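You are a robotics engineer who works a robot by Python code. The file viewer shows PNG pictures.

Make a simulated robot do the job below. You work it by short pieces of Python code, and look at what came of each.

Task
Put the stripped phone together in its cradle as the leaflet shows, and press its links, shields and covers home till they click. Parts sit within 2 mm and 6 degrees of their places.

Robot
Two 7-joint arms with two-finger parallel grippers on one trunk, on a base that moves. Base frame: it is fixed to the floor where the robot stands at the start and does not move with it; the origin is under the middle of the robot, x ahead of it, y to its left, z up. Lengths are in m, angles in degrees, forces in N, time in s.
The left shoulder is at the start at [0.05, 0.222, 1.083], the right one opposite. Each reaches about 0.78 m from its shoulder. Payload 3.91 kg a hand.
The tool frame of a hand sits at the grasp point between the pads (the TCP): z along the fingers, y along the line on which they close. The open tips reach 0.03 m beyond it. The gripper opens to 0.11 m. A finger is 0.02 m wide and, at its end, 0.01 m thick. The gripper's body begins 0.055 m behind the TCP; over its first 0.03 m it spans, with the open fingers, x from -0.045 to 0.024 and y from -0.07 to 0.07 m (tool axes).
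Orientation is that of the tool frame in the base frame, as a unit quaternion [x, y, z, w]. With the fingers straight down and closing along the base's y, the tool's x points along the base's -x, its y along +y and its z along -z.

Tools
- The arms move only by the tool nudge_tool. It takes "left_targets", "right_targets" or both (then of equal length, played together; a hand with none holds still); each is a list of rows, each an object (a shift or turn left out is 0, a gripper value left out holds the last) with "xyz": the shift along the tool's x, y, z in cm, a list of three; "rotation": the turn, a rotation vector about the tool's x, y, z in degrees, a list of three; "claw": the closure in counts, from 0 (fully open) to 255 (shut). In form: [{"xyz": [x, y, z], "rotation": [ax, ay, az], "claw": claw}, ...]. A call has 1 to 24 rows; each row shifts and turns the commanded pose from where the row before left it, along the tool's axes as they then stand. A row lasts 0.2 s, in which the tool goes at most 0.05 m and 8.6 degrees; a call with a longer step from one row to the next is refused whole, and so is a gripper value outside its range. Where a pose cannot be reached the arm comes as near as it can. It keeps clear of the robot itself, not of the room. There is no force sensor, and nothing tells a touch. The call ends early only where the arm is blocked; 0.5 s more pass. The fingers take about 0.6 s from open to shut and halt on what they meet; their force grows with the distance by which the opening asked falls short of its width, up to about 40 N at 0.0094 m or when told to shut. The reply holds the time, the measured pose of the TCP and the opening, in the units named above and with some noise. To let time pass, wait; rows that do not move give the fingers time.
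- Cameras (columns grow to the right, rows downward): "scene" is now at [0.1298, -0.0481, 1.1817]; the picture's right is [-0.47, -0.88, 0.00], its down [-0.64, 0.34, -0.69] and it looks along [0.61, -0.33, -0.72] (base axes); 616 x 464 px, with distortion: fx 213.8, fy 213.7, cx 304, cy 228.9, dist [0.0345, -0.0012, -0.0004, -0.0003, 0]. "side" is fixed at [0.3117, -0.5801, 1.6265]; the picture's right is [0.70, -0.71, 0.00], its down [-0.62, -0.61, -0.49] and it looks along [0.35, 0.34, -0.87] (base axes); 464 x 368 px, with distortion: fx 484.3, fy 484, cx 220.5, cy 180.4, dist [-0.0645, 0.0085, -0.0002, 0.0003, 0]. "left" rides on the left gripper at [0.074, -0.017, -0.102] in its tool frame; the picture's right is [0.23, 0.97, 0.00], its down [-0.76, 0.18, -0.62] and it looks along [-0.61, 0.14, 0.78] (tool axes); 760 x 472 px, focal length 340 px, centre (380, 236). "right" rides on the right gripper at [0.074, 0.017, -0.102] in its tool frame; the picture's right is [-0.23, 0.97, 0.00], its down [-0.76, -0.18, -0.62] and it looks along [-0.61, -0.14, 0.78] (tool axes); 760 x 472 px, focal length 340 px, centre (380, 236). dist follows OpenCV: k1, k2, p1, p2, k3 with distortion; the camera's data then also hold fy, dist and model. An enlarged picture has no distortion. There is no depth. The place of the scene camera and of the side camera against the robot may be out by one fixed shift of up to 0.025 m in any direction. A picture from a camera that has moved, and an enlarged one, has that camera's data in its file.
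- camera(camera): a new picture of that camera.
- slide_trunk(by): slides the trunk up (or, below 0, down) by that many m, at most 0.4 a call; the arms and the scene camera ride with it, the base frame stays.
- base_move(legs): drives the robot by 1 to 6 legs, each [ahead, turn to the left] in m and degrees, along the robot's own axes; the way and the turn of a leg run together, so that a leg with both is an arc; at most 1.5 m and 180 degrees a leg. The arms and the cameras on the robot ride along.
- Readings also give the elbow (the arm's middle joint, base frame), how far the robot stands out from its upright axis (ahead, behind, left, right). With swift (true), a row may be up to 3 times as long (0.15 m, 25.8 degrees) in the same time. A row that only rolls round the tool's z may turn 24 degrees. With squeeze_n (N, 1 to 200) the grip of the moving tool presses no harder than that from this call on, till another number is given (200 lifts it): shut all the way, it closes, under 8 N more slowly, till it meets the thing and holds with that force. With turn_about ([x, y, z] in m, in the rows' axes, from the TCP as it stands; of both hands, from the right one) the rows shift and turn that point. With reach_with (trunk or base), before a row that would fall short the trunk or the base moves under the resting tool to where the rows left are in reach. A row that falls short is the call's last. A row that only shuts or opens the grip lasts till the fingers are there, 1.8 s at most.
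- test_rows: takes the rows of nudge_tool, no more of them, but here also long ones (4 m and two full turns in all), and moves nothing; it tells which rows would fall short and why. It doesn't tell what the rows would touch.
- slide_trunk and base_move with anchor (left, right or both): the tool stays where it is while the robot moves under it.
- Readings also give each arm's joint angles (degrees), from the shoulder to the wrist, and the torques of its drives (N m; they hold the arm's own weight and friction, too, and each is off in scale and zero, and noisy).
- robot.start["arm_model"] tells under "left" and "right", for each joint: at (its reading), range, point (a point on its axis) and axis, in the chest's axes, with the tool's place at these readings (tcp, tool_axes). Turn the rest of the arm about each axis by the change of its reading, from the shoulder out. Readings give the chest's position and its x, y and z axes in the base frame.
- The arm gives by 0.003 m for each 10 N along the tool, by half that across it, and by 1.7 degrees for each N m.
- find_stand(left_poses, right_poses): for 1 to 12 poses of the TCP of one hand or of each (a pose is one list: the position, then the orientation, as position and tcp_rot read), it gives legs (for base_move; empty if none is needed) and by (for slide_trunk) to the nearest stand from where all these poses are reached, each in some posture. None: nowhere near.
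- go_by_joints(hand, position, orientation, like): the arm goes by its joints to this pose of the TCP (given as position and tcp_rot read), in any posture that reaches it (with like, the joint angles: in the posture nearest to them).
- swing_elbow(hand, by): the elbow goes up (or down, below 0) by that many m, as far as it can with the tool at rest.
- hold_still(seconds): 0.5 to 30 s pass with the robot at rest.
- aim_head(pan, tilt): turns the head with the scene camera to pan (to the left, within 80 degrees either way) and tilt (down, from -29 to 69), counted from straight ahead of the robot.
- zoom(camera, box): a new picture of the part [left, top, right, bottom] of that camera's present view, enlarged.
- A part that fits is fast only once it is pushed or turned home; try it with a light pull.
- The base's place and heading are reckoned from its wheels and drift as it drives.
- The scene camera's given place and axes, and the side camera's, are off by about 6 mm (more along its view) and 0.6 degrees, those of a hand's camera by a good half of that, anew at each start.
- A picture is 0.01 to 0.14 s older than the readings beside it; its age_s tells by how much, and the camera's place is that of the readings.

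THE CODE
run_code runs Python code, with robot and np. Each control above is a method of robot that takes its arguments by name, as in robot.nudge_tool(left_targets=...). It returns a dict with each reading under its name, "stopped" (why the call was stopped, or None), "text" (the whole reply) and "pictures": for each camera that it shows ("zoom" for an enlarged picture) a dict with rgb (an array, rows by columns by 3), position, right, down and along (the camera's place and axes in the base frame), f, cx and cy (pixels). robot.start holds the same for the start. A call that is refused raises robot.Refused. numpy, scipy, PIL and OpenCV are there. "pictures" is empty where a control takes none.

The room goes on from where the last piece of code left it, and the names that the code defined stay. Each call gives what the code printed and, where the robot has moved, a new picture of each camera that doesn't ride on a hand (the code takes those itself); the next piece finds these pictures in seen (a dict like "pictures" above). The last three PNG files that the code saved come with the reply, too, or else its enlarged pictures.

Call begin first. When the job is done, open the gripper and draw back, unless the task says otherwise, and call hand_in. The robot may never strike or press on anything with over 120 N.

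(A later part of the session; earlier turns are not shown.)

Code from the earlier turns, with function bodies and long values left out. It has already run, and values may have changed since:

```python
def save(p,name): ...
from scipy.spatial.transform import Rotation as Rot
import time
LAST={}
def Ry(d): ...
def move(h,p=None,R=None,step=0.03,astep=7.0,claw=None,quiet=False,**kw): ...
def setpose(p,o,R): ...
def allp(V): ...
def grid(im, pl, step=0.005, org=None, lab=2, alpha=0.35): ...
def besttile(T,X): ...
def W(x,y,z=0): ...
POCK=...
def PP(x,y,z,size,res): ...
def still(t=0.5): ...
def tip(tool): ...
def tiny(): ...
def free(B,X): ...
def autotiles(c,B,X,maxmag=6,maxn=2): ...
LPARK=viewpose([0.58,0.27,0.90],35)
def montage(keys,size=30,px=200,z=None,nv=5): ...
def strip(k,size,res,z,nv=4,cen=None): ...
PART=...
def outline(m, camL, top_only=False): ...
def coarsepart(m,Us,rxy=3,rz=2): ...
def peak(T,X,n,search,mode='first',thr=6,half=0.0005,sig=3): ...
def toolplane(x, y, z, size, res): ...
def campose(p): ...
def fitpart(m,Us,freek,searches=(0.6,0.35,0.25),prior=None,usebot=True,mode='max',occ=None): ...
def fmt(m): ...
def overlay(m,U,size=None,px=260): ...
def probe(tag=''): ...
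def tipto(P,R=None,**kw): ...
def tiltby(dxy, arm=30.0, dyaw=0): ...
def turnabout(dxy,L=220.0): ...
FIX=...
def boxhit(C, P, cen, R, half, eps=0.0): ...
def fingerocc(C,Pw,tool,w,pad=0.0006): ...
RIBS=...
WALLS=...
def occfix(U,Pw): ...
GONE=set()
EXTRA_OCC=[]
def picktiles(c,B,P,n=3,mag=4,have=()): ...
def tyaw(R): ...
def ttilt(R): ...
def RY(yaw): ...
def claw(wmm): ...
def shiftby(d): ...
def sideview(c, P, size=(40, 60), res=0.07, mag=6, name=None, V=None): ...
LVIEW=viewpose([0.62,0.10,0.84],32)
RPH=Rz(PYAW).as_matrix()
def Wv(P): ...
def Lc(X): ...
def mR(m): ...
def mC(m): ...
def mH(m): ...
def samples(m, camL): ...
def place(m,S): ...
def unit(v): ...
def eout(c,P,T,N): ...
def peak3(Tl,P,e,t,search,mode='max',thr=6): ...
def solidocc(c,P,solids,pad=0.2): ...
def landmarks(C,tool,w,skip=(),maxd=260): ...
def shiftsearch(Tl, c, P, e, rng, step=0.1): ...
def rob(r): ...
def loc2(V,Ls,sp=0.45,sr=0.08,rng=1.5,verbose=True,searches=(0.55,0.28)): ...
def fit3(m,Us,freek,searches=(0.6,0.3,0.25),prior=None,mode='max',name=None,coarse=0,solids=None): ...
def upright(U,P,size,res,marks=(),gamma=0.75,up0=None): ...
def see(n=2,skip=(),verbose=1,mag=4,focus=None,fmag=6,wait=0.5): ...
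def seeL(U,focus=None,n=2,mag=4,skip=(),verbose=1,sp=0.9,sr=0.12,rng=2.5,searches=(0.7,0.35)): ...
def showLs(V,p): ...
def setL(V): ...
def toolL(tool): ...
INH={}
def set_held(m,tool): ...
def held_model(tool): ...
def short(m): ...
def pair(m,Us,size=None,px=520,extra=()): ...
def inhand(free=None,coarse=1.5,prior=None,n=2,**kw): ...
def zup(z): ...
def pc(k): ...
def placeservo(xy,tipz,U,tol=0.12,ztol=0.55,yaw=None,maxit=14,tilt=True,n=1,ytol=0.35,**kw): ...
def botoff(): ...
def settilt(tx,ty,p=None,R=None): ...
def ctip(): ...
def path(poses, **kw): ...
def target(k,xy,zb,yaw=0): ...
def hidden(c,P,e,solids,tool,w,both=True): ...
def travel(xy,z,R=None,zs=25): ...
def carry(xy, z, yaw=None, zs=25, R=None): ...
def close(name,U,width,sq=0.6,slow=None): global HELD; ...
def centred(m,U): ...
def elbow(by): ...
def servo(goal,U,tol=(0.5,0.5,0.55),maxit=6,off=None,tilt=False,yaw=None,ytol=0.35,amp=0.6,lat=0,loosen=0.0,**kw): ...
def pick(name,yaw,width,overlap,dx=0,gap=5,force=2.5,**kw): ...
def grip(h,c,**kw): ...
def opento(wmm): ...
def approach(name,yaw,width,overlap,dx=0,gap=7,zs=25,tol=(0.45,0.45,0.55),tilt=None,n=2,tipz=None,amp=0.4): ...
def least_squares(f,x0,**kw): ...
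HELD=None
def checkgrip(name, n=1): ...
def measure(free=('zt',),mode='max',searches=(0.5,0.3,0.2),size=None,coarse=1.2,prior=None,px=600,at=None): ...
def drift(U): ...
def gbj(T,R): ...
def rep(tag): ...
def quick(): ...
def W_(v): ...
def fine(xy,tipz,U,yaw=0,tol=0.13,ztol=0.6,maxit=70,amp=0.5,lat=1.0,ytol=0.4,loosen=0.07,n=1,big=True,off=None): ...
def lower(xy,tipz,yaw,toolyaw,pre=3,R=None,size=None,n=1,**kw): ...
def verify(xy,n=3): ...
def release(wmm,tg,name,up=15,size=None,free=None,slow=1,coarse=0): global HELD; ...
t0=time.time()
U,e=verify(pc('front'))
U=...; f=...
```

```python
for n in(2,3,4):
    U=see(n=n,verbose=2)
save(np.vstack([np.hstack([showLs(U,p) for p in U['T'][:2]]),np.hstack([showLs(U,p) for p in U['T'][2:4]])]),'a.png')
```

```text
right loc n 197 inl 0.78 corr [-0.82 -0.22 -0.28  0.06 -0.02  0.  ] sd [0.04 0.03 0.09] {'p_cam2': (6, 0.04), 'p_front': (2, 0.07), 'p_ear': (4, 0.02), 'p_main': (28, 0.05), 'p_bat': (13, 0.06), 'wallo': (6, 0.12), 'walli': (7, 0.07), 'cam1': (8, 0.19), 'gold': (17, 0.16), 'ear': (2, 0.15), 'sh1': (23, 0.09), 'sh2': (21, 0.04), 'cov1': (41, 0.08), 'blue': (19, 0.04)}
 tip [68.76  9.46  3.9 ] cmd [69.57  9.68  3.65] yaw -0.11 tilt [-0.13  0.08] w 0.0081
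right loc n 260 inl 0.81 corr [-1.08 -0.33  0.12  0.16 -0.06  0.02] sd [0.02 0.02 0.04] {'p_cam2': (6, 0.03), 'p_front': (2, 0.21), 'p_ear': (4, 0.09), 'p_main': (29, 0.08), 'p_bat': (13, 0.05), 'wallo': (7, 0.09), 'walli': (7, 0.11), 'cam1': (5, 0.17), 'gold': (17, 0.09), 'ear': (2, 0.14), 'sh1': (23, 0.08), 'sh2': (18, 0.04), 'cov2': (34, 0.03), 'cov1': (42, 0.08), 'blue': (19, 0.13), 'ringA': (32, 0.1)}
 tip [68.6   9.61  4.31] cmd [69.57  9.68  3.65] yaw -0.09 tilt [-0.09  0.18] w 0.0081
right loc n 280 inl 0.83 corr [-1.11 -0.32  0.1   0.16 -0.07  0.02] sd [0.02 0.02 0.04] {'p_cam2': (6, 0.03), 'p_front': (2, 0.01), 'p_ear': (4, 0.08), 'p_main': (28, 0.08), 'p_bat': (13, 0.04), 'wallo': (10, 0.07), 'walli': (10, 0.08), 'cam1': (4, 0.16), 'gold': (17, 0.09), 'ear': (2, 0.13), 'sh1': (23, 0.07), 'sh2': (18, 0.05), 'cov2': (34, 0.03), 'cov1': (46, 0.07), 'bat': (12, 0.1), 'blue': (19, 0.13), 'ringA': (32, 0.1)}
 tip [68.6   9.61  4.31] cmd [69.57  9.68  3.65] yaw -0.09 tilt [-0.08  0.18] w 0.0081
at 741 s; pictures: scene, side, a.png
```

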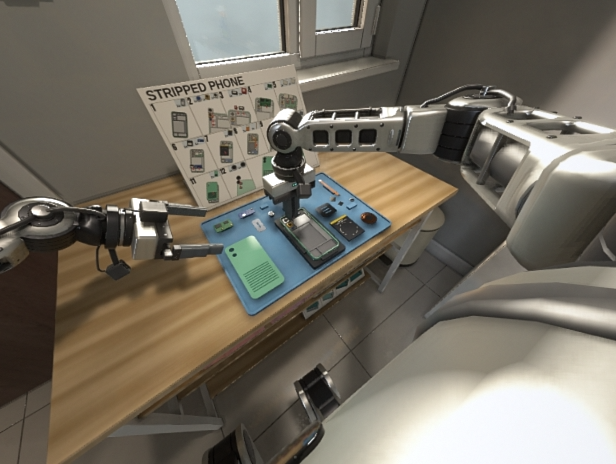

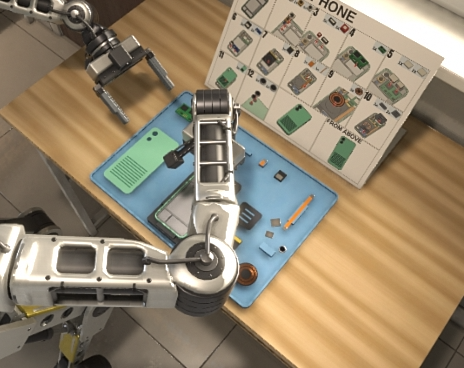

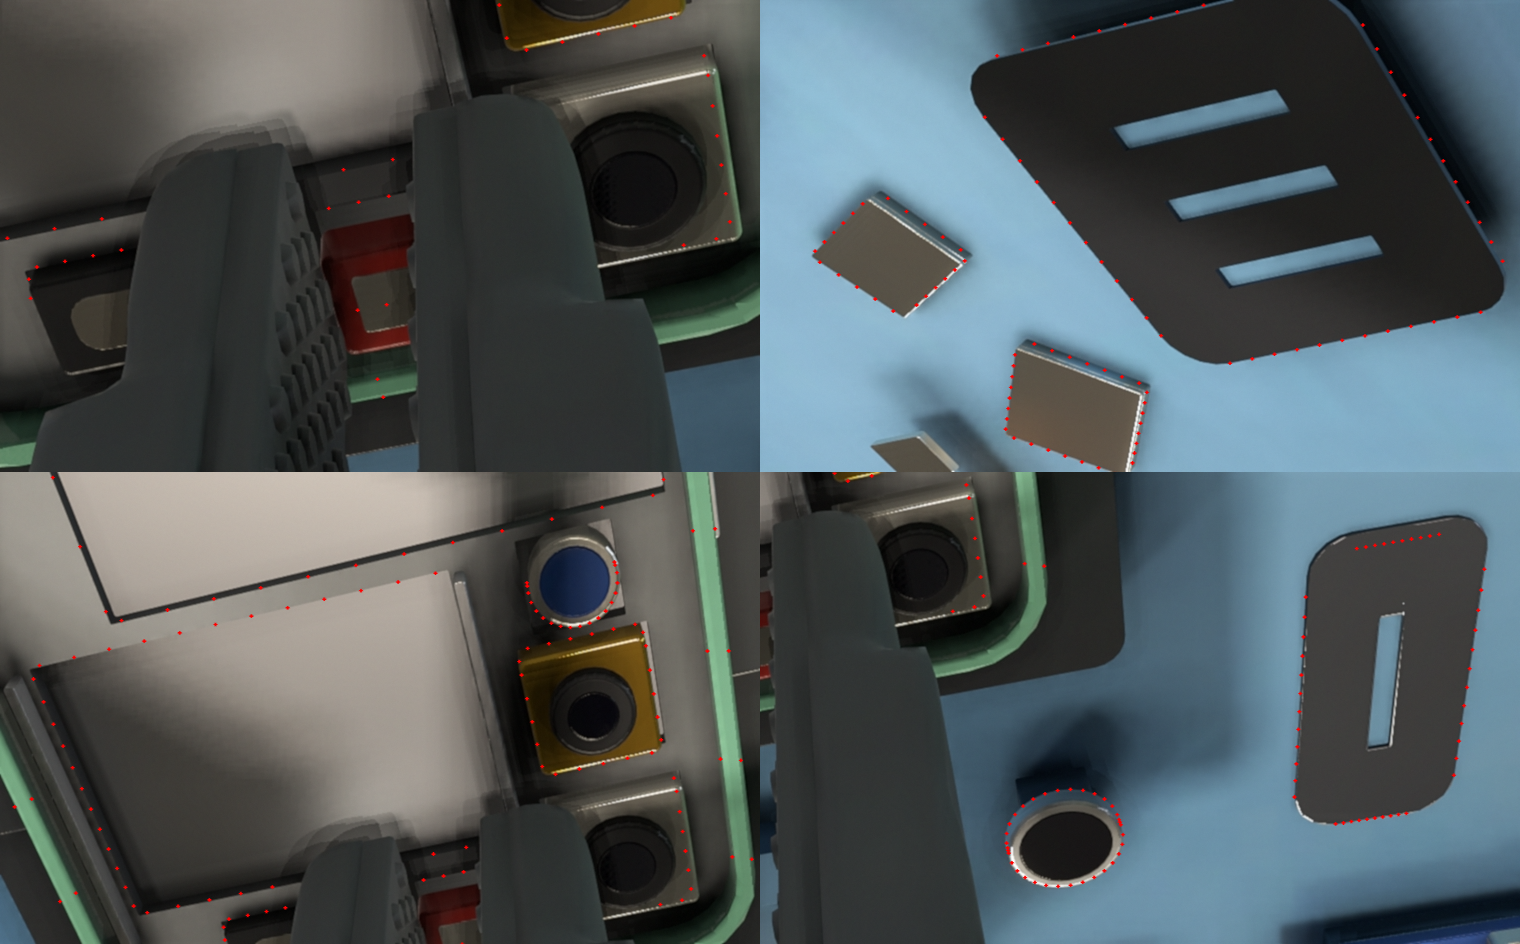

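```python
PART['cov2'].update(lx=48.4,x=111.42,y=88.04)
NEAR=True
def inphone(m): return abs(m['x']-4.2)<80 and abs(m['y']-4.4)<40
def landmarks(C,tool,w,skip=(),maxd=260):
    c=Lc(C);parts={k:m for k,m in PART.items() if k!=HELD};solids=list(parts.values())+RIBS+WALLS+EXTRA_OCC;out=[]
    if HELD and tool is not None and INH.get('name')==HELD:
        h=held_model(tool);solids.append(dict(h,**({'r':h['r']+0.5} if 'r' in h else {'lx':h['lx']+1,'ly':h['ly']+1})))
    t=Lc(tip(tool));over=abs(t[0]-4.2)<90 and abs(t[1]-4.4)<50
    items=[('p_'+k,dict(x=(r[0]+r[1])/2,y=(r[2]+r[3])/2,yaw=0,lx=r[1]-r[0],ly=r[3]-r[2],zt=0,t=0),'first',0.05) for k,r in POCK.items()]
    items+=[(k,m,'max',0.09) for k,m in FIX.items()]+[(k,m,'max',m.get('sg',0.2) if inphone(m) else 0.15) for k,m in parts.items() if k not in GONE and (inphone(m) or not over or maxd>300)]
    for k,m,mode,sg in items:
        if k in skip: continue
        P,T,N=place(m,samples(m,c));e=eout(c,P,T,N);P=P+e*m.get('b',0)
        ok=(np.linalg.norm((P-c)[:,:2],axis=1)<maxd)&~hidden(c,P,e,[s for s in solids if s is not m and not(k.startswith('wall') and any(s is q for q in WALLS))],tool,w)
        out+=[(a,b,d,mode,sg*(2 if over and not inphone(m) else 1),k) for a,b,d in zip(P[ok],T[ok],e[ok])]
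    return out
def set_held(m,tool):
    t,R=toolL(tool);INH['m']=dict(m);INH['off']=(mC(m)-t)@R;INH['R']=R.T@mR(m);INH['name']=HELD
INH['name']='red'
for k in('wallo','walli'): FIX[k]['dense']=2.5
_s=samples
def samples(m,camL):
    if 'dense' not in m: return _s(m,camL)
    S=[];H=mH(m);I=np.eye(3)
    for k,i in((0,1),(1,0)):
        e=(H[k]-m['cr'])/H[k]
        for si in(-1,1):
            for s in np.linspace(-e,e,int(2*H[k]/5)): S.append((si*I[i]+I[2]+s*I[k],I[k],si*I[i]))
    return [np.array(a,float) for a in zip(*S)]
for n in(1,2,3):
    U=see(n=n,verbose=2,skip=['cam1'])
tiny()
```

```text
right loc n 119 inl 0.97 corr [-0.82  0.06  0.03  0.04  0.02 -0.16] sd [0.03 0.03 0.07] {'p_cam2': (6, 0.01), 'p_front': (2, 0.18), 'p_ear': (4, 0.03), 'p_main': (28, 0.02), 'p_bat': (13, 0.02), 'wallo': (13, 0.04), 'walli': (15, 0.02), 'gold': (17, 0.1), 'ear': (2, 0.16), 'blue': (19, 0.1)}
 tip [68.61  9.46  4.15] cmd [69.57  9.68  3.65] yaw -0.28 tilt [-0.18  0.05] w 0.0081
right loc n 141 inl 0.98 corr [-0.85  0.12 -0.    0.03  0.   -0.19] sd [0.03 0.03 0.07] {'p_cam2': (6, 0.01), 'p_front': (2, 0.18), 'p_ear': (4, 0.02), 'p_main': (29, 0.02), 'p_bat': (17, 0.03), 'wallo': (22, 0.02), 'walli': (23, 0.02), 'gold': (17, 0.1), 'ear': (2, 0.16), 'blue': (19, 0.1)}
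 tip [68.61  9.46  4.15] cmd [69.57  9.68  3.65] yaw -0.30 tilt [-0.16  0.04] w 0.0081
right loc n 158 inl 0.96 corr [-0.84  0.13  0.03  0.03  0.01 -0.2 ] sd [0.03 0.02 0.07] {'p_cam2': (6, 0.0), 'p_front': (2, 0.17), 'p_ear': (4, 0.02), 'p_main': (28, 0.02), 'p_bat': (23, 0.03), 'wallo': (28, 0.02), 'walli': (29, 0.02), 'gold': (17, 0.09), 'ear': (2, 0.16), 'blue': (19, 0.11)}
 tip [68.6   9.46  4.17] cmd [69.57  9.68  3.65] yaw -0.31 tilt [-0.17  0.04] w 0.0081
at 742 s; pictures: scene, side, t.png
```

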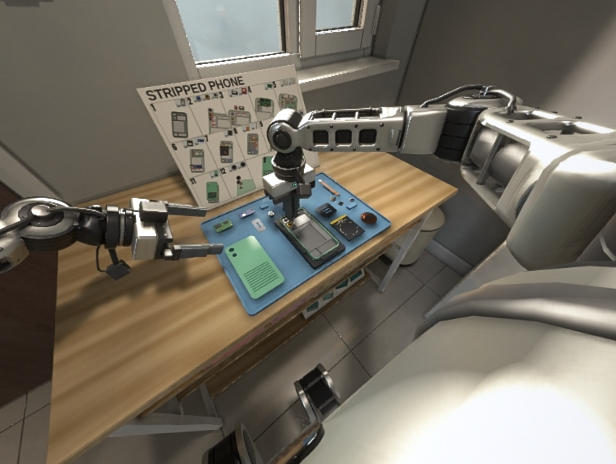

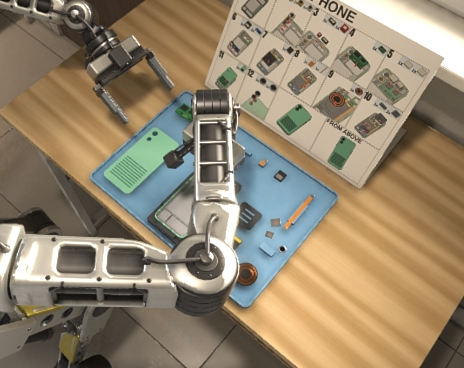

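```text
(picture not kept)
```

```python
GONE.add('cam1')
U,e=verify(pc('front'))
if np.abs(e).max()<0.2:
    U,V,f=release(12.2,target('red',pc('front'),-2.2),'red')
    c1=fit3(PART['cam1'],[U,V],['x','y','zt','yaw'],name='cam1',coarse=0,searches=(0.9,0.4,0.3));print(short(c1));save(pair(c1,[U,V]),'b.png')
```

```text
verify err [ 0.05 -0.04] bottom z 2.47 sd [0.03 0.02 0.07]
right loc n 169 inl 0.98 corr [-0.45 -0.37  0.68 -0.    0.03 -0.25] sd [0.03 0.03 0.07] 
 tip [68.75  8.92 19.31] cmd [69.57  9.68 18.65] yaw -0.35 tilt [-0.5   0.28] w 0.0118
left loc n 362 inl 0.90 corr [-0.01  0.43  0.24  0.02 -0.01 -0.02] sd [0.26 0.28 0.22] 
target x=72.01 y=9.43 zt=2.07 yaw=0.00 rx=0.00 ry=0.00 zb=-2.20 
fit    x=72.06 y=9.37 zt=2.24 yaw=0.32 rx=0.00 ry=0.00 zb=-2.03 n[8, 7] inl[7, 6] sd[0.07, 0.06, 0.06, 1.18]
x=67.82 y=28.69 zt=2.61 yaw=0.39 rx=0.00 ry=0.00 zb=-2.34 n[15, 9] inl[14, 7] sd[0.06, 0.05, 0.06, 0.47]
at 745 s; pictures: scene, side, a.png, b.png
```

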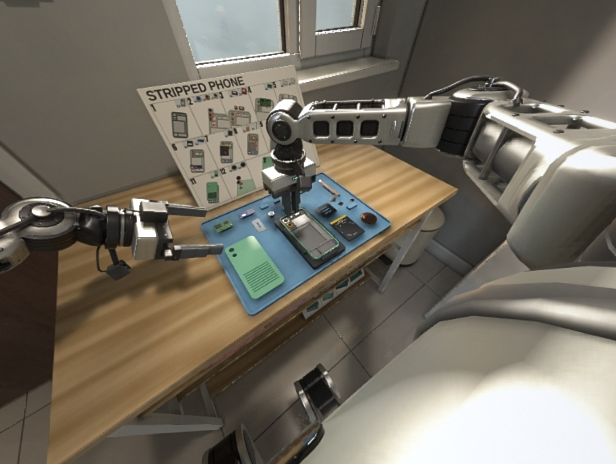

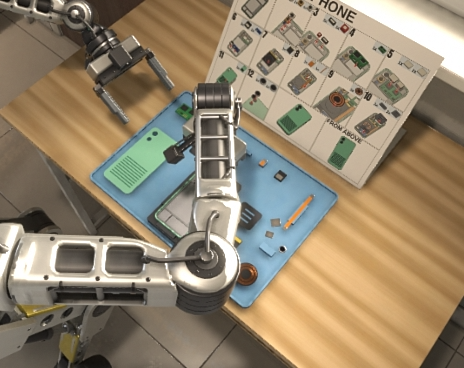

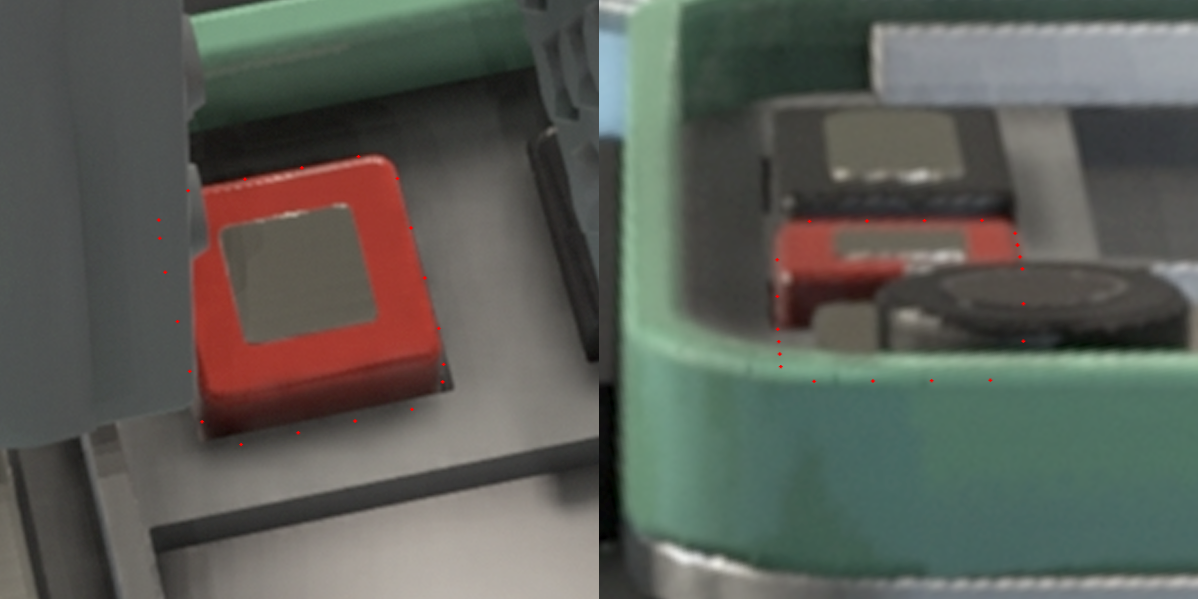

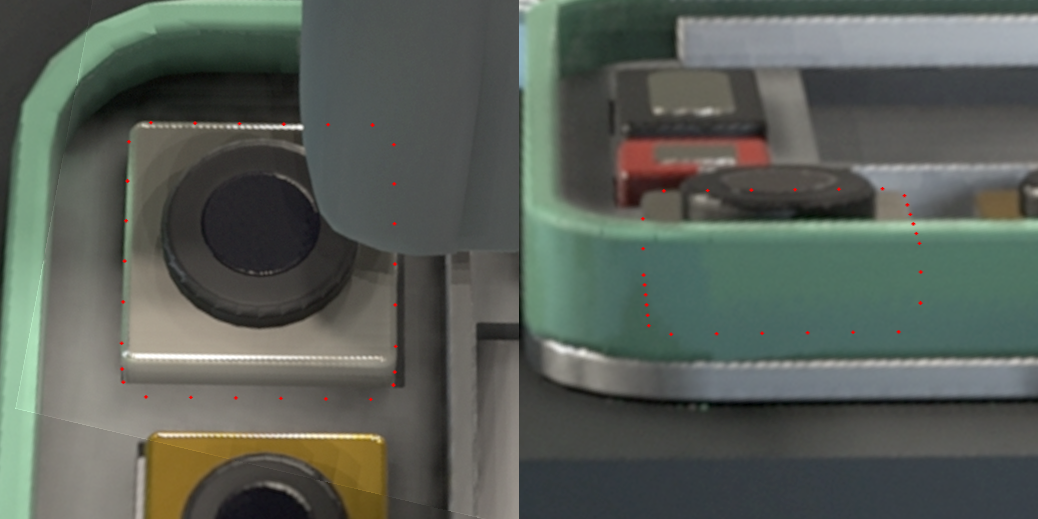

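```python
PART['red']=f;PART['cam1']=c1;GONE.discard('cam1')
move('left',*LPARK,quiet=True)
U=pick('main',90,29.8,1.9,dx=0,force=2,gap=6,tol=(0.4,0.6,0.4))
U,f=checkgrip('main',n=2);set_held(f,U['tool']);a=pair(f,[U])
shiftby([0,0,3]);still();print(LAST['right_width'])
save(a,'a.png')
```

```text
right loc n 80 inl 1.00 corr [-0.55 -0.09  0.72  0.06  0.06 -0.03] sd [0.04 0.07 0.13] 
 tip [153.83 166.12  -0.3 ] cmd [155.92 165.67  -0.8 ] yaw 89.89 tilt [0.01 0.09] w 0.0359
  servo 1 ok err [-0.25 -0.67 -0.36] yawerr 0.12 tip [156.17 166.34  -4.94] tilt [0.  0.1] n 76 inl 1.00 sd [0.05 0.08 0.14] 
  servo 2 ok err [-0.13 -0.48 -0.03] yawerr 0.09 tip [156.05 166.15  -9.68] tilt [-0.   0.1] n 66 inl 1.00 sd [0.05 0.08 0.16] 
off at grip [ 0.48  0.   -0.86] w 0.0297
grip check: tip z -10.21 rise 0.26 sticks out -0.10 n[8] inl[5] sd[0.18] w 0.0297
0.0297
at 761 s; pictures: scene, side, a.png
```

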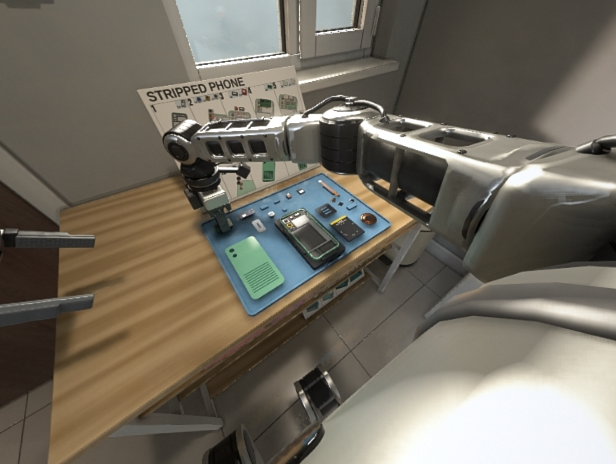

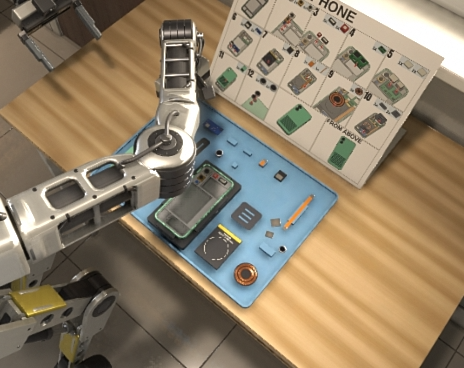

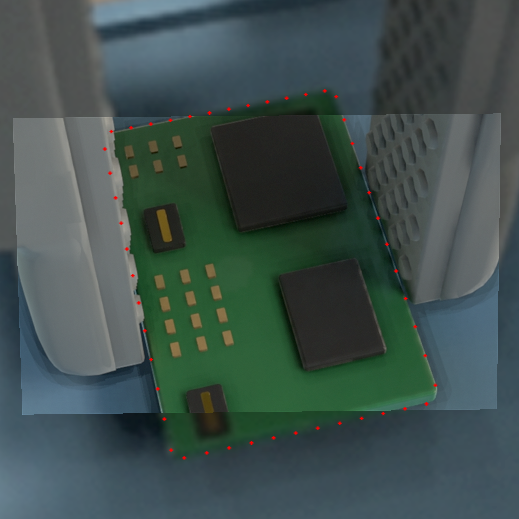

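```python
def corners(m,pad=2):
    H=mH(m)+m.get('b',0)+pad;return Wv(mC(m)+(np.array([[i,j,k] for i in(-1,1) for j in(-1,1) for k in(-1,1)])*H)@mR(m).T)
def addtiles(U,m,maxn=2):
    c=U['c'];X=corners(m)
    if besttile([t for t in U['T'] if t['f']>1300],X) is not None: return U
    o,R=campose(U['B']);U['T']=U['T']+[setpose(t,o,R) for t in autotiles(c,U['B'],X,maxn=maxn)];return U
def measure(free=('zt',),mode='max',searches=(0.5,0.3,0.2),size=None,coarse=1.2,prior=None,px=600,at=None,both=False):
    if at is not None: carry(at[:2],at[2],at[3])
    U=see(n=2);V=seeL(U,n=1);m=centred(held_model(U['tool']),U);addtiles(U,m);addtiles(V,m)
    ax='x' if abs(np.cos(np.radians(tyaw(U['tool'][1]))))>0.7 else 'y'
    f=fit3(m,[U,V],(['x','y'] if both else [ax])+list(free),name=HELD,mode=mode,searches=searches,coarse=coarse,prior=dict(dict(rx=2,ry=2,yaw=0.5,t=0.25),**(prior or {})))
    print('pred',short(m).split(' n[')[0]);print('fit ',short(f),'t=%.2f'%f['t'],'sticks out %.2f'%(U['tip'][2]-f['zt']+f['t']));save(pair(f,[U,V],size=size,px=px),'a.png');return U,V,f
def drift(U):
    m=held_model(U['tool']);addtiles(U,m);ax='x' if abs(np.cos(np.radians(tyaw(U['tool'][1]))))>0.7 else 'y'
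    f=fit3(m,[U],[ax],name=HELD,searches=(0.5,0.25));print('now',short(m).split(' n[')[0],'| drift along',ax,'%.2f'%(f[ax]-m[ax]),f['q']);return f
carry(pc('main'),24,90)
move('left',*LVIEW,quiet=True)
U,V,f=measure(['zt','rx','ry','yaw','t','lx','ly'],both=True,prior=dict(lx=0.15,ly=0.15),px=750)
print(f['lx'],f['ly'])
```

```text
right loc n 162 inl 0.94 corr [-0.49  0.12 -0.36 -0.05  0.04 -0.16] sd [0.03 0.04 0.07] 
 tip [46.75 -4.96 23.72] cmd [48.98 -5.09 24.  ] yaw 89.73 tilt [ 0.03 -0.04] w 0.0297
left loc n 349 inl 0.93 corr [ 0.18 -0.81  1.47  0.03 -0.04 -0.04] sd [0.28 0.32 0.24] 
pred x=46.79 y=-5.44 zt=25.85 yaw=-0.24 rx=-0.12 ry=-0.03 zb=23.82
fit  x=46.78 y=-5.44 zt=25.91 yaw=-0.16 rx=-0.21 ry=-1.07 zb=23.82 n[32, 25] inl[30, 21] sd[0.04, 0.04, 0.06, 0.14, 0.16, 0.12, 0.11, 0.07, 0.12] t=2.09 sticks out -0.10
29.815125973731508 43.80974923038188
at 767 s; pictures: scene, side, a.png
```

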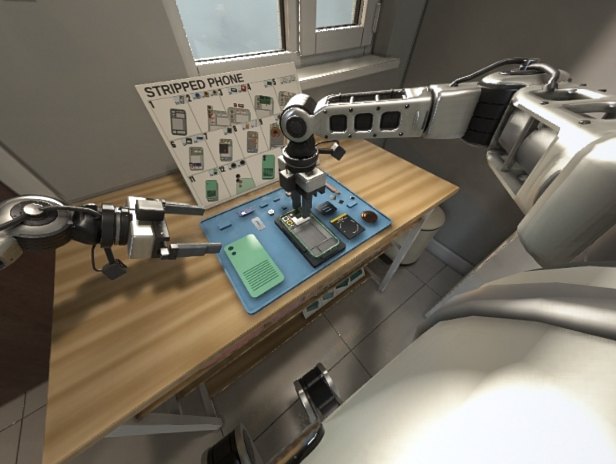

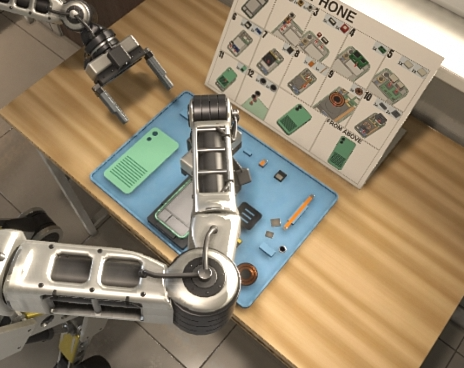

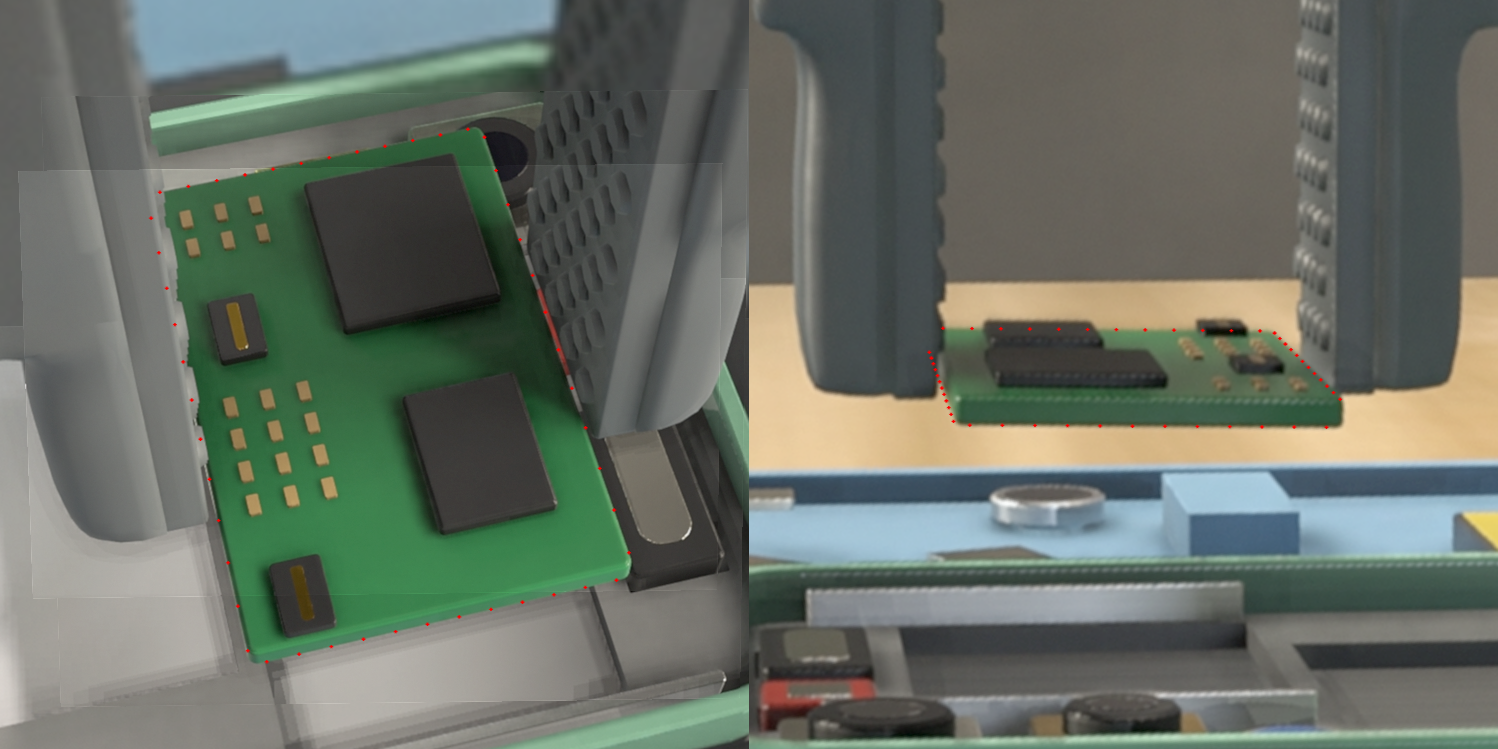

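```python
set_held(f,U['tool']);PART['main'].update(t=2.09,lx=29.8,ly=43.8);print(INH['off'])
def tilted(yaw,rx=0,ry=0): return Rot.from_rotvec(RPH@np.radians([rx,ry,0]))*RY(yaw)
t0=time.time();U=lower(pc('main'),1.85,0,None,R=tilted(90.2,0,-3),n=2,ytol=0.22,ztol=0.55,tol=0.12,lat=0.7,amp=0.35,pre=4);print(time.time()-t0)
U,e=verify(pc('main'))
if np.abs(e).max()<0.19 and abs(held_model(U['tool'])['yaw'])<0.3: U,V,f=release(33.2,target('main',pc('main'),-2.15),'main')
```

```text
[ 0.4827 -0.0315 -1.1457]
  servo 1 ok err [ 0.05 -0.41  0.3 ] yawerr -0.34 tip [48.95 -4.68  5.55] tilt [2.7 0.1] n 142 inl 0.95 sd [0.03 0.06 0.08] 
  fine 4 ok err [-0.05 -0.01 -0.49] yawerr 0.09 tip [49.06 -5.08  2.34] tilt [3.1 0.1] n 161 inl 0.90 sd [0.04 0.05 0.07] 
now x=49.03 y=-5.56 zt=4.53 yaw=-0.09 rx=-0.12 ry=-4.10 zb=2.44 | drift along y -0.00 n[31] inl[28] sd[0.03]
62.66878962516785
verify err [-0.08 -0.07] bottom z 2.47 sd [0.03 0.04 0.06]
right loc n 155 inl 0.95 corr [-1.06  0.4   0.07  0.02  0.04 -0.17] sd [0.03 0.06 0.07] 
 tip [47.8  -5.26 17.28] cmd [50.67 -5.43 16.84] yaw 89.82 tilt [ 3.12 -0.33] w 0.0328
left loc n 365 inl 0.92 corr [ 0.01 -0.83  1.57  0.03 -0.04 -0.03] sd [0.28 0.3  0.22] 
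target x=49.03 y=-5.57 zt=-0.06 yaw=0.00 rx=0.00 ry=0.00 zb=-2.15 
fit    x=49.35 y=-6.01 zt=0.25 yaw=0.05 rx=0.00 ry=0.00 zb=-1.84 n[24, 16] inl[24, 15] sd[0.03, 0.05, 0.04, 0.13]
at 779 s; pictures: scene, side, a.png
```

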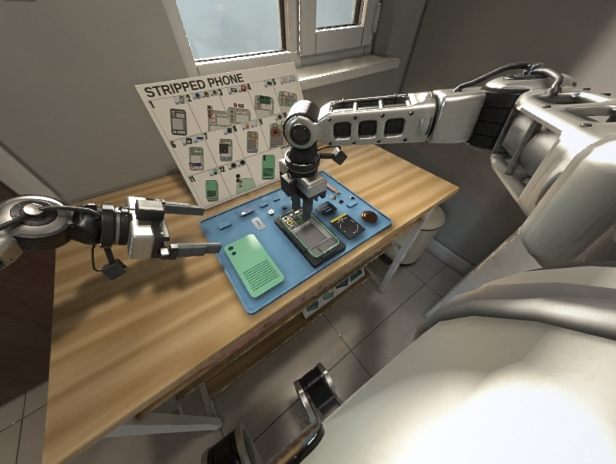

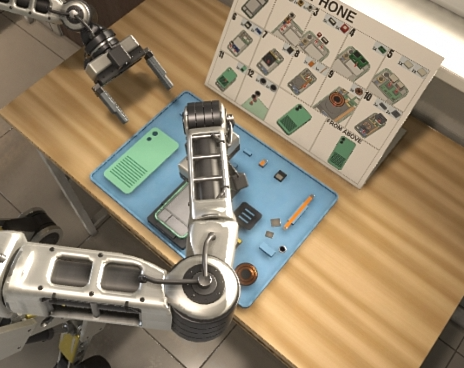

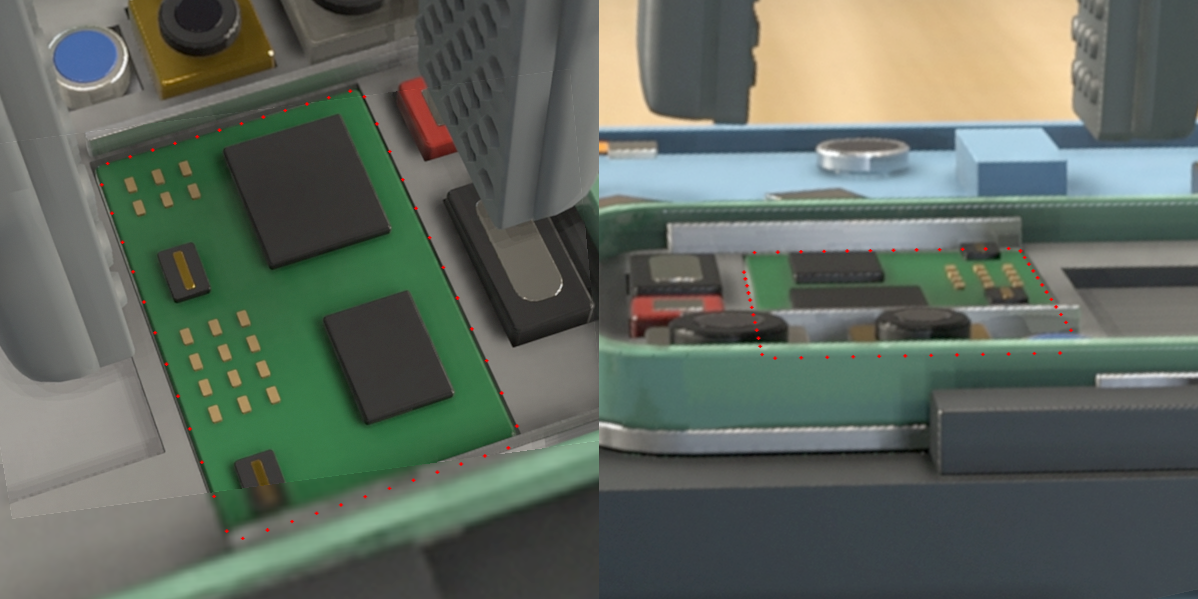

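```python
f.update(x=49.3,y=-5.85,zt=0.05);PART['main']=f;GONE.add('main')
opento(110)
def views(P,size,which=('top','x','y')):
    out=[];m=dict(x=P[0],y=P[1],zt=P[2],t=1,lx=size[0],ly=size[1],yaw=0)
    for k in which:
        if k=='top': travel([P[0]+22,P[1]-12],35,RY(0)*Ry(24),zs=35)
        if k=='x': travel([P[0]+5,P[1]],35,RY(0),zs=35)
        if k=='y': travel([P[0],P[1]-5],35,RY(-90),zs=35)
        if k=='-y': travel([P[0],P[1]+5],35,RY(90),zs=35)
        U=see(n=2,focus=P,verbose=1);addtiles(U,m,maxn=4);out.append(U)
    out.append(addtiles(seeL(U,focus=P,n=1),m));return out
MB=views([49,-5.6,0],(32,46))
p=PP(49,-5.6,0,[40,54],0.05);save(grid(p.warp(allp(MB[0])),p,0.002,W(0,0),1,0.15),'a.png');print(Lc(MB[0]['B']['position']))
```

```text
right loc n 238 inl 0.94 corr [-0.65 -0.04  0.76 -0.    0.03 -0.14] sd [0.04 0.05 0.07] 
 tip [ 70.09 -18.07  35.53] cmd [ 71.  -17.6  35. ] yaw -0.27 tilt [-23.15   0.09] w 0.1095
right loc n 259 inl 0.98 corr [-0.85 -0.2   0.28  0.05 -0.04 -0.21] sd [0.04 0.04 0.05] 
 tip [53.23 -6.19 34.98] cmd [54.  -5.6 35. ] yaw -0.15 tilt [-0.01  0.19] w 0.1095
right loc n 290 inl 0.97 corr [-0.83 -0.47  0.08 -0.01  0.07 -0.21] sd [0.02 0.03 0.06] 
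 tip [ 46.83 -12.16  34.93] cmd [ 49.  -10.6  35. ] yaw -90.17 tilt [0.02 0.07] w 0.1095
left loc n 349 inl 0.95 corr [ 0.01 -0.85  1.44  0.02 -0.05 -0.02] sd [0.28 0.31 0.22] 
[ 52.3452   0.5597 187.3651]
at 790 s; pictures: scene, side, a.png
```

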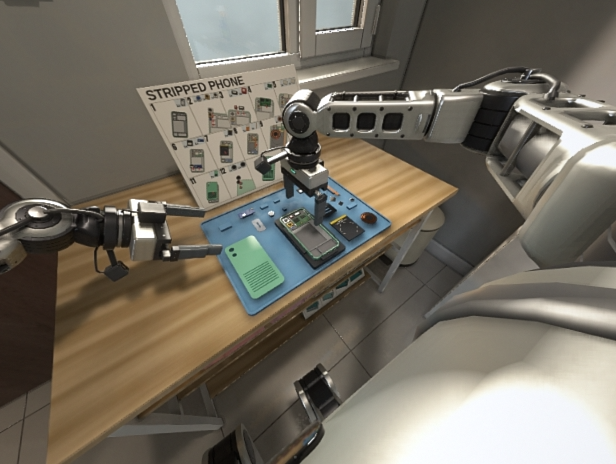

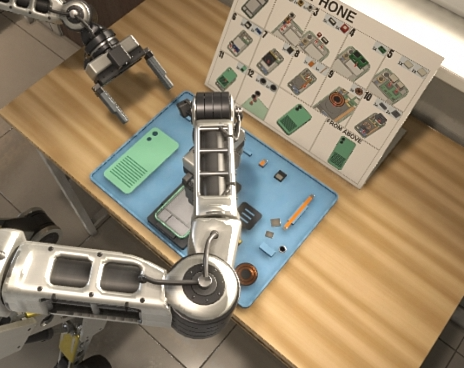

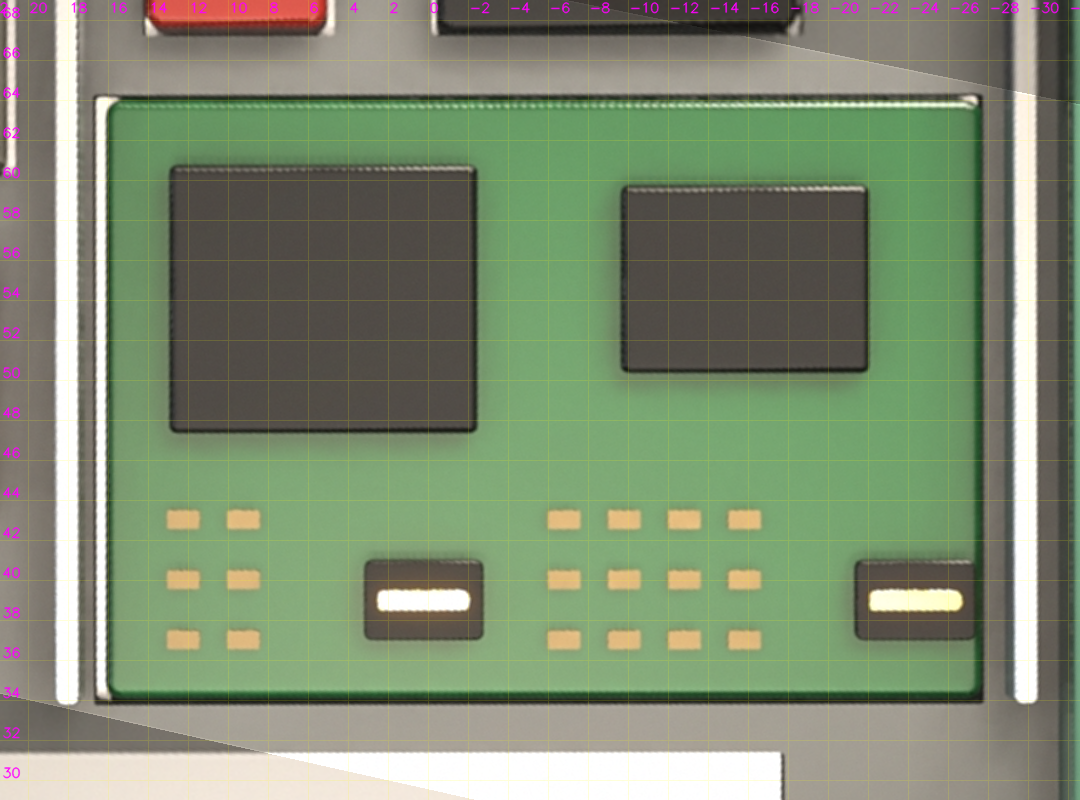

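```python
PART['main'].update(x=49.05,y=-5.85)
SUBS={'chip1':dict(x=54.05,y=5.25,lx=13.4,ly=15.4,zt=1.2,t=1.1,yaw=0,b=0.15,sg=0.08),'chip2':dict(x=55.05,y=-15.8,lx=9.4,ly=12.4,zt=1.2,t=1.1,yaw=0,b=0.15,sg=0.08),'sock1':dict(x=39,y=0.2,lx=4,ly=6,zt=1.1,t=1.0,yaw=0,b=0.15,cr=0.7,sg=0.1),'sock2':dict(x=39,y=-24.3,lx=4,ly=6,zt=1.1,t=1,yaw=0,b=0.15,cr=0.7,sg=0.1)}
for k,m in SUBS.items():
    m=fit3(m,MB,['x','y','zt','t','lx','ly','yaw'],searches=(0.4,0.25,0.2),prior=dict(t=0.3),solids=[v for kk,v in PART.items() if kk!='main']+RIBS+WALLS);SUBS[k]=m;print(k,short(m),round(m['lx'],2),round(m['ly'],2))
PART.update(SUBS)
a=pair(SUBS['chip2'],MB,size=20,px=330)
SH=views([62,-144,-15],(52,30),which=('top','y'))
b=[]
for k in('sh1','sh2'):
    m=fit3(PART[k],SH,['x','y','zt','t','lx','ly','yaw'],searches=(0.5,0.3,0.2),prior=dict(t=0.3),name=k,mode='first');print(k,short(m),round(m['lx'],2),round(m['ly'],2));b.append(pair(m,SH,size=26,px=440));PART[k]=m
save(a,'a.png');save(np.vstack(b),'b.png')
```

```text
chip1 x=53.91 y=5.20 zt=1.36 yaw=0.12 zb=0.39 n[22, 21, 22, 10] inl[22, 21, 19, 7] sd[0.02, 0.02, 0.05, 0.13, 0.05, 0.05, 0.22] 13.01 15.28
chip2 x=54.89 y=-15.76 zt=1.38 yaw=0.05 zb=0.28 n[18, 18, 18, 15] inl[18, 18, 14, 10] sd[0.03, 0.03, 0.05, 0.08, 0.05, 0.05, 0.34] 8.96 12.27
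sock1 x=39.05 y=0.21 zt=1.07 yaw=-0.02 zb=0.15 n[16, 16, 16, 11] inl[15, 16, 14, 10] sd[0.03, 0.03, 0.06, 0.13, 0.06, 0.05, 0.76] 3.93 5.95
sock2 x=38.93 y=-24.44 zt=1.04 yaw=0.14 zb=0.20 n[16, 16, 12, 13] inl[16, 16, 12, 9] sd[0.03, 0.03, 0.06, 0.09, 0.06, 0.06, 0.73] 3.78 6.35
right loc n 257 inl 0.88 corr [ 0.02  0.34 -0.53 -0.02  0.08  0.08] sd [0.07 0.05 0.12] 
 tip [  82.68 -155.97   35.18] cmd [  84. -156.   35.] yaw 0.07 tilt [-23.31  -0.03] w 0.1095
right loc n 143 inl 0.90 corr [ 0.1   0.07  0.47 -0.02 -0.    0.05] sd [0.06 0.08 0.14] 
 tip [  60.69 -149.93   35.66] cmd [  62. -149.   35.] yaw -90.07 tilt [0.04 0.11] w 0.1095
left loc n 371 inl 0.95 corr [ 0.14 -0.89  1.48  0.01 -0.05 -0.05] sd [0.18 0.22 0.16] 
sh1 x=75.99 y=-141.00 zt=-14.68 yaw=46.63 zb=-16.84 n[30, 30, 13] inl[25, 17, 12] sd[0.03, 0.03, 0.05, 0.09, 0.06, 0.07, 0.25] 15.73 17.71
sh2 x=48.16 y=-147.03 zt=-14.62 yaw=22.11 zb=-16.75 n[22, 20, 9] inl[16, 20, 7] sd[0.03, 0.04, 0.05, 0.19, 0.07, 0.07, 0.33] 11.77 14.66
at 797 s; pictures: scene, side, a.png, b.png
```

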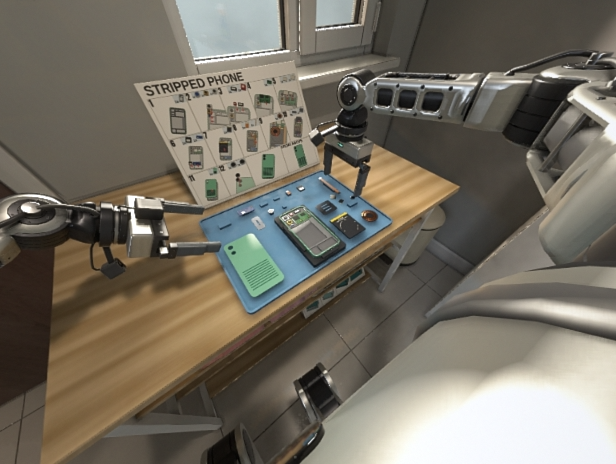

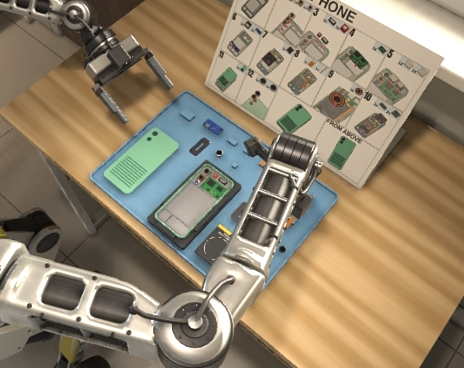

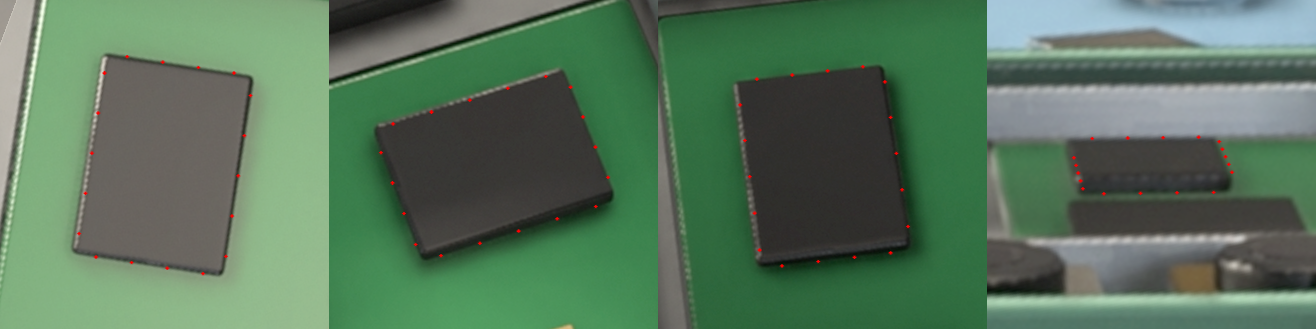

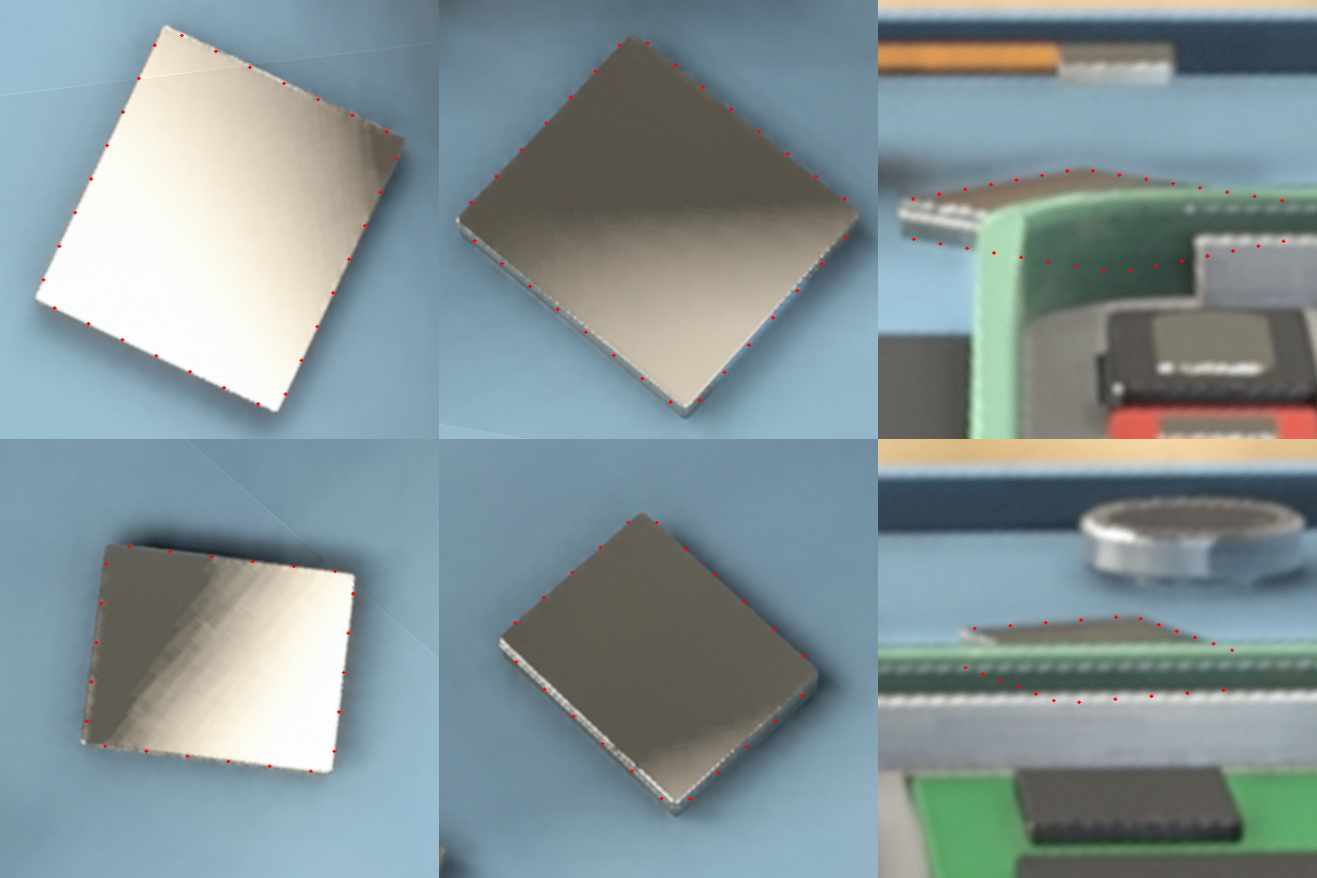

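```python
PART['chip1'].update(x=54.05,y=5.22,lx=13.3,ly=15.3,zt=1.33,t=1.2,yaw=0.05);PART['chip2'].update(x=55.05,y=-15.78,lx=9.3,ly=12.3,zt=1.33,t=1.2,yaw=0.05);PART['sock2'].update(x=39.02,y=-24.3,lx=3.95,ly=5.95,yaw=0)
for k in('chip1','chip2','sock1','sock2'): PART[k]['sg']=0.12
U=approach('sh1',136.6,15.7,1.75,dx=3.5,gap=3.8,tol=(0.35,0.35,0.5),amp=0.3)
V=seeL(U,n=1);save(pair(PART['sh1'],[U,V],size=50,px=600,extra=[(PART['sh2'],(0,255,0))]),'a.png')
```

```text
right loc n 24 inl 0.71 corr [-0.44  0.53  0.14  0.05  0.03  0.04] sd [0.14 0.12 0.15] 
 tip [  69.03 -141.83   -5.02] cmd [  73.45 -138.6    -7.68] yaw 173.16 tilt [-0.02  0.14] w 0.0194
Traceback (most recent call last):
  File "code85", line 4, in <module>
    U=approach('sh1',136.6,15.7,1.75,dx=3.5,gap=3.8,tol=(0.35,0.35,0.5),amp=0.3)
  File "code63", line 20, in approach
    U=see(n=n);U=servo([*xy,m['zt']+m.get('up',0)+2.5],U,tol=(0.7,0.7,0.8),yaw=yaw,n=n)
                 ~~~~~^^^^^^^^^^^^^^^^^^^^^^^^^^^^^^^^^^^^^^^^^^^^^^^^^^^^^^^^^^^^^^^^^
  File "code61", line 17, in servo
    if good or abs(dz)>1 or (it==0 and np.linalg.norm(d)>0): path([(T,R,n)])
                                                             ~~~~^^^^^^^^^^^
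  File "code50", line 9, in path
    r=upd(robot.nudge_tool(right_targets=rows,**kw))
          ~~~~~~~~~~~~~~~~^^^^^^^^^^^^^^^^^^^^^^^^^
Refused: row 1 steps farther than a row can; nothing moved
at 803 s; pictures: scene, side, 3050_zoom.png, 3051_zoom.png, 3052_zoom.png
```

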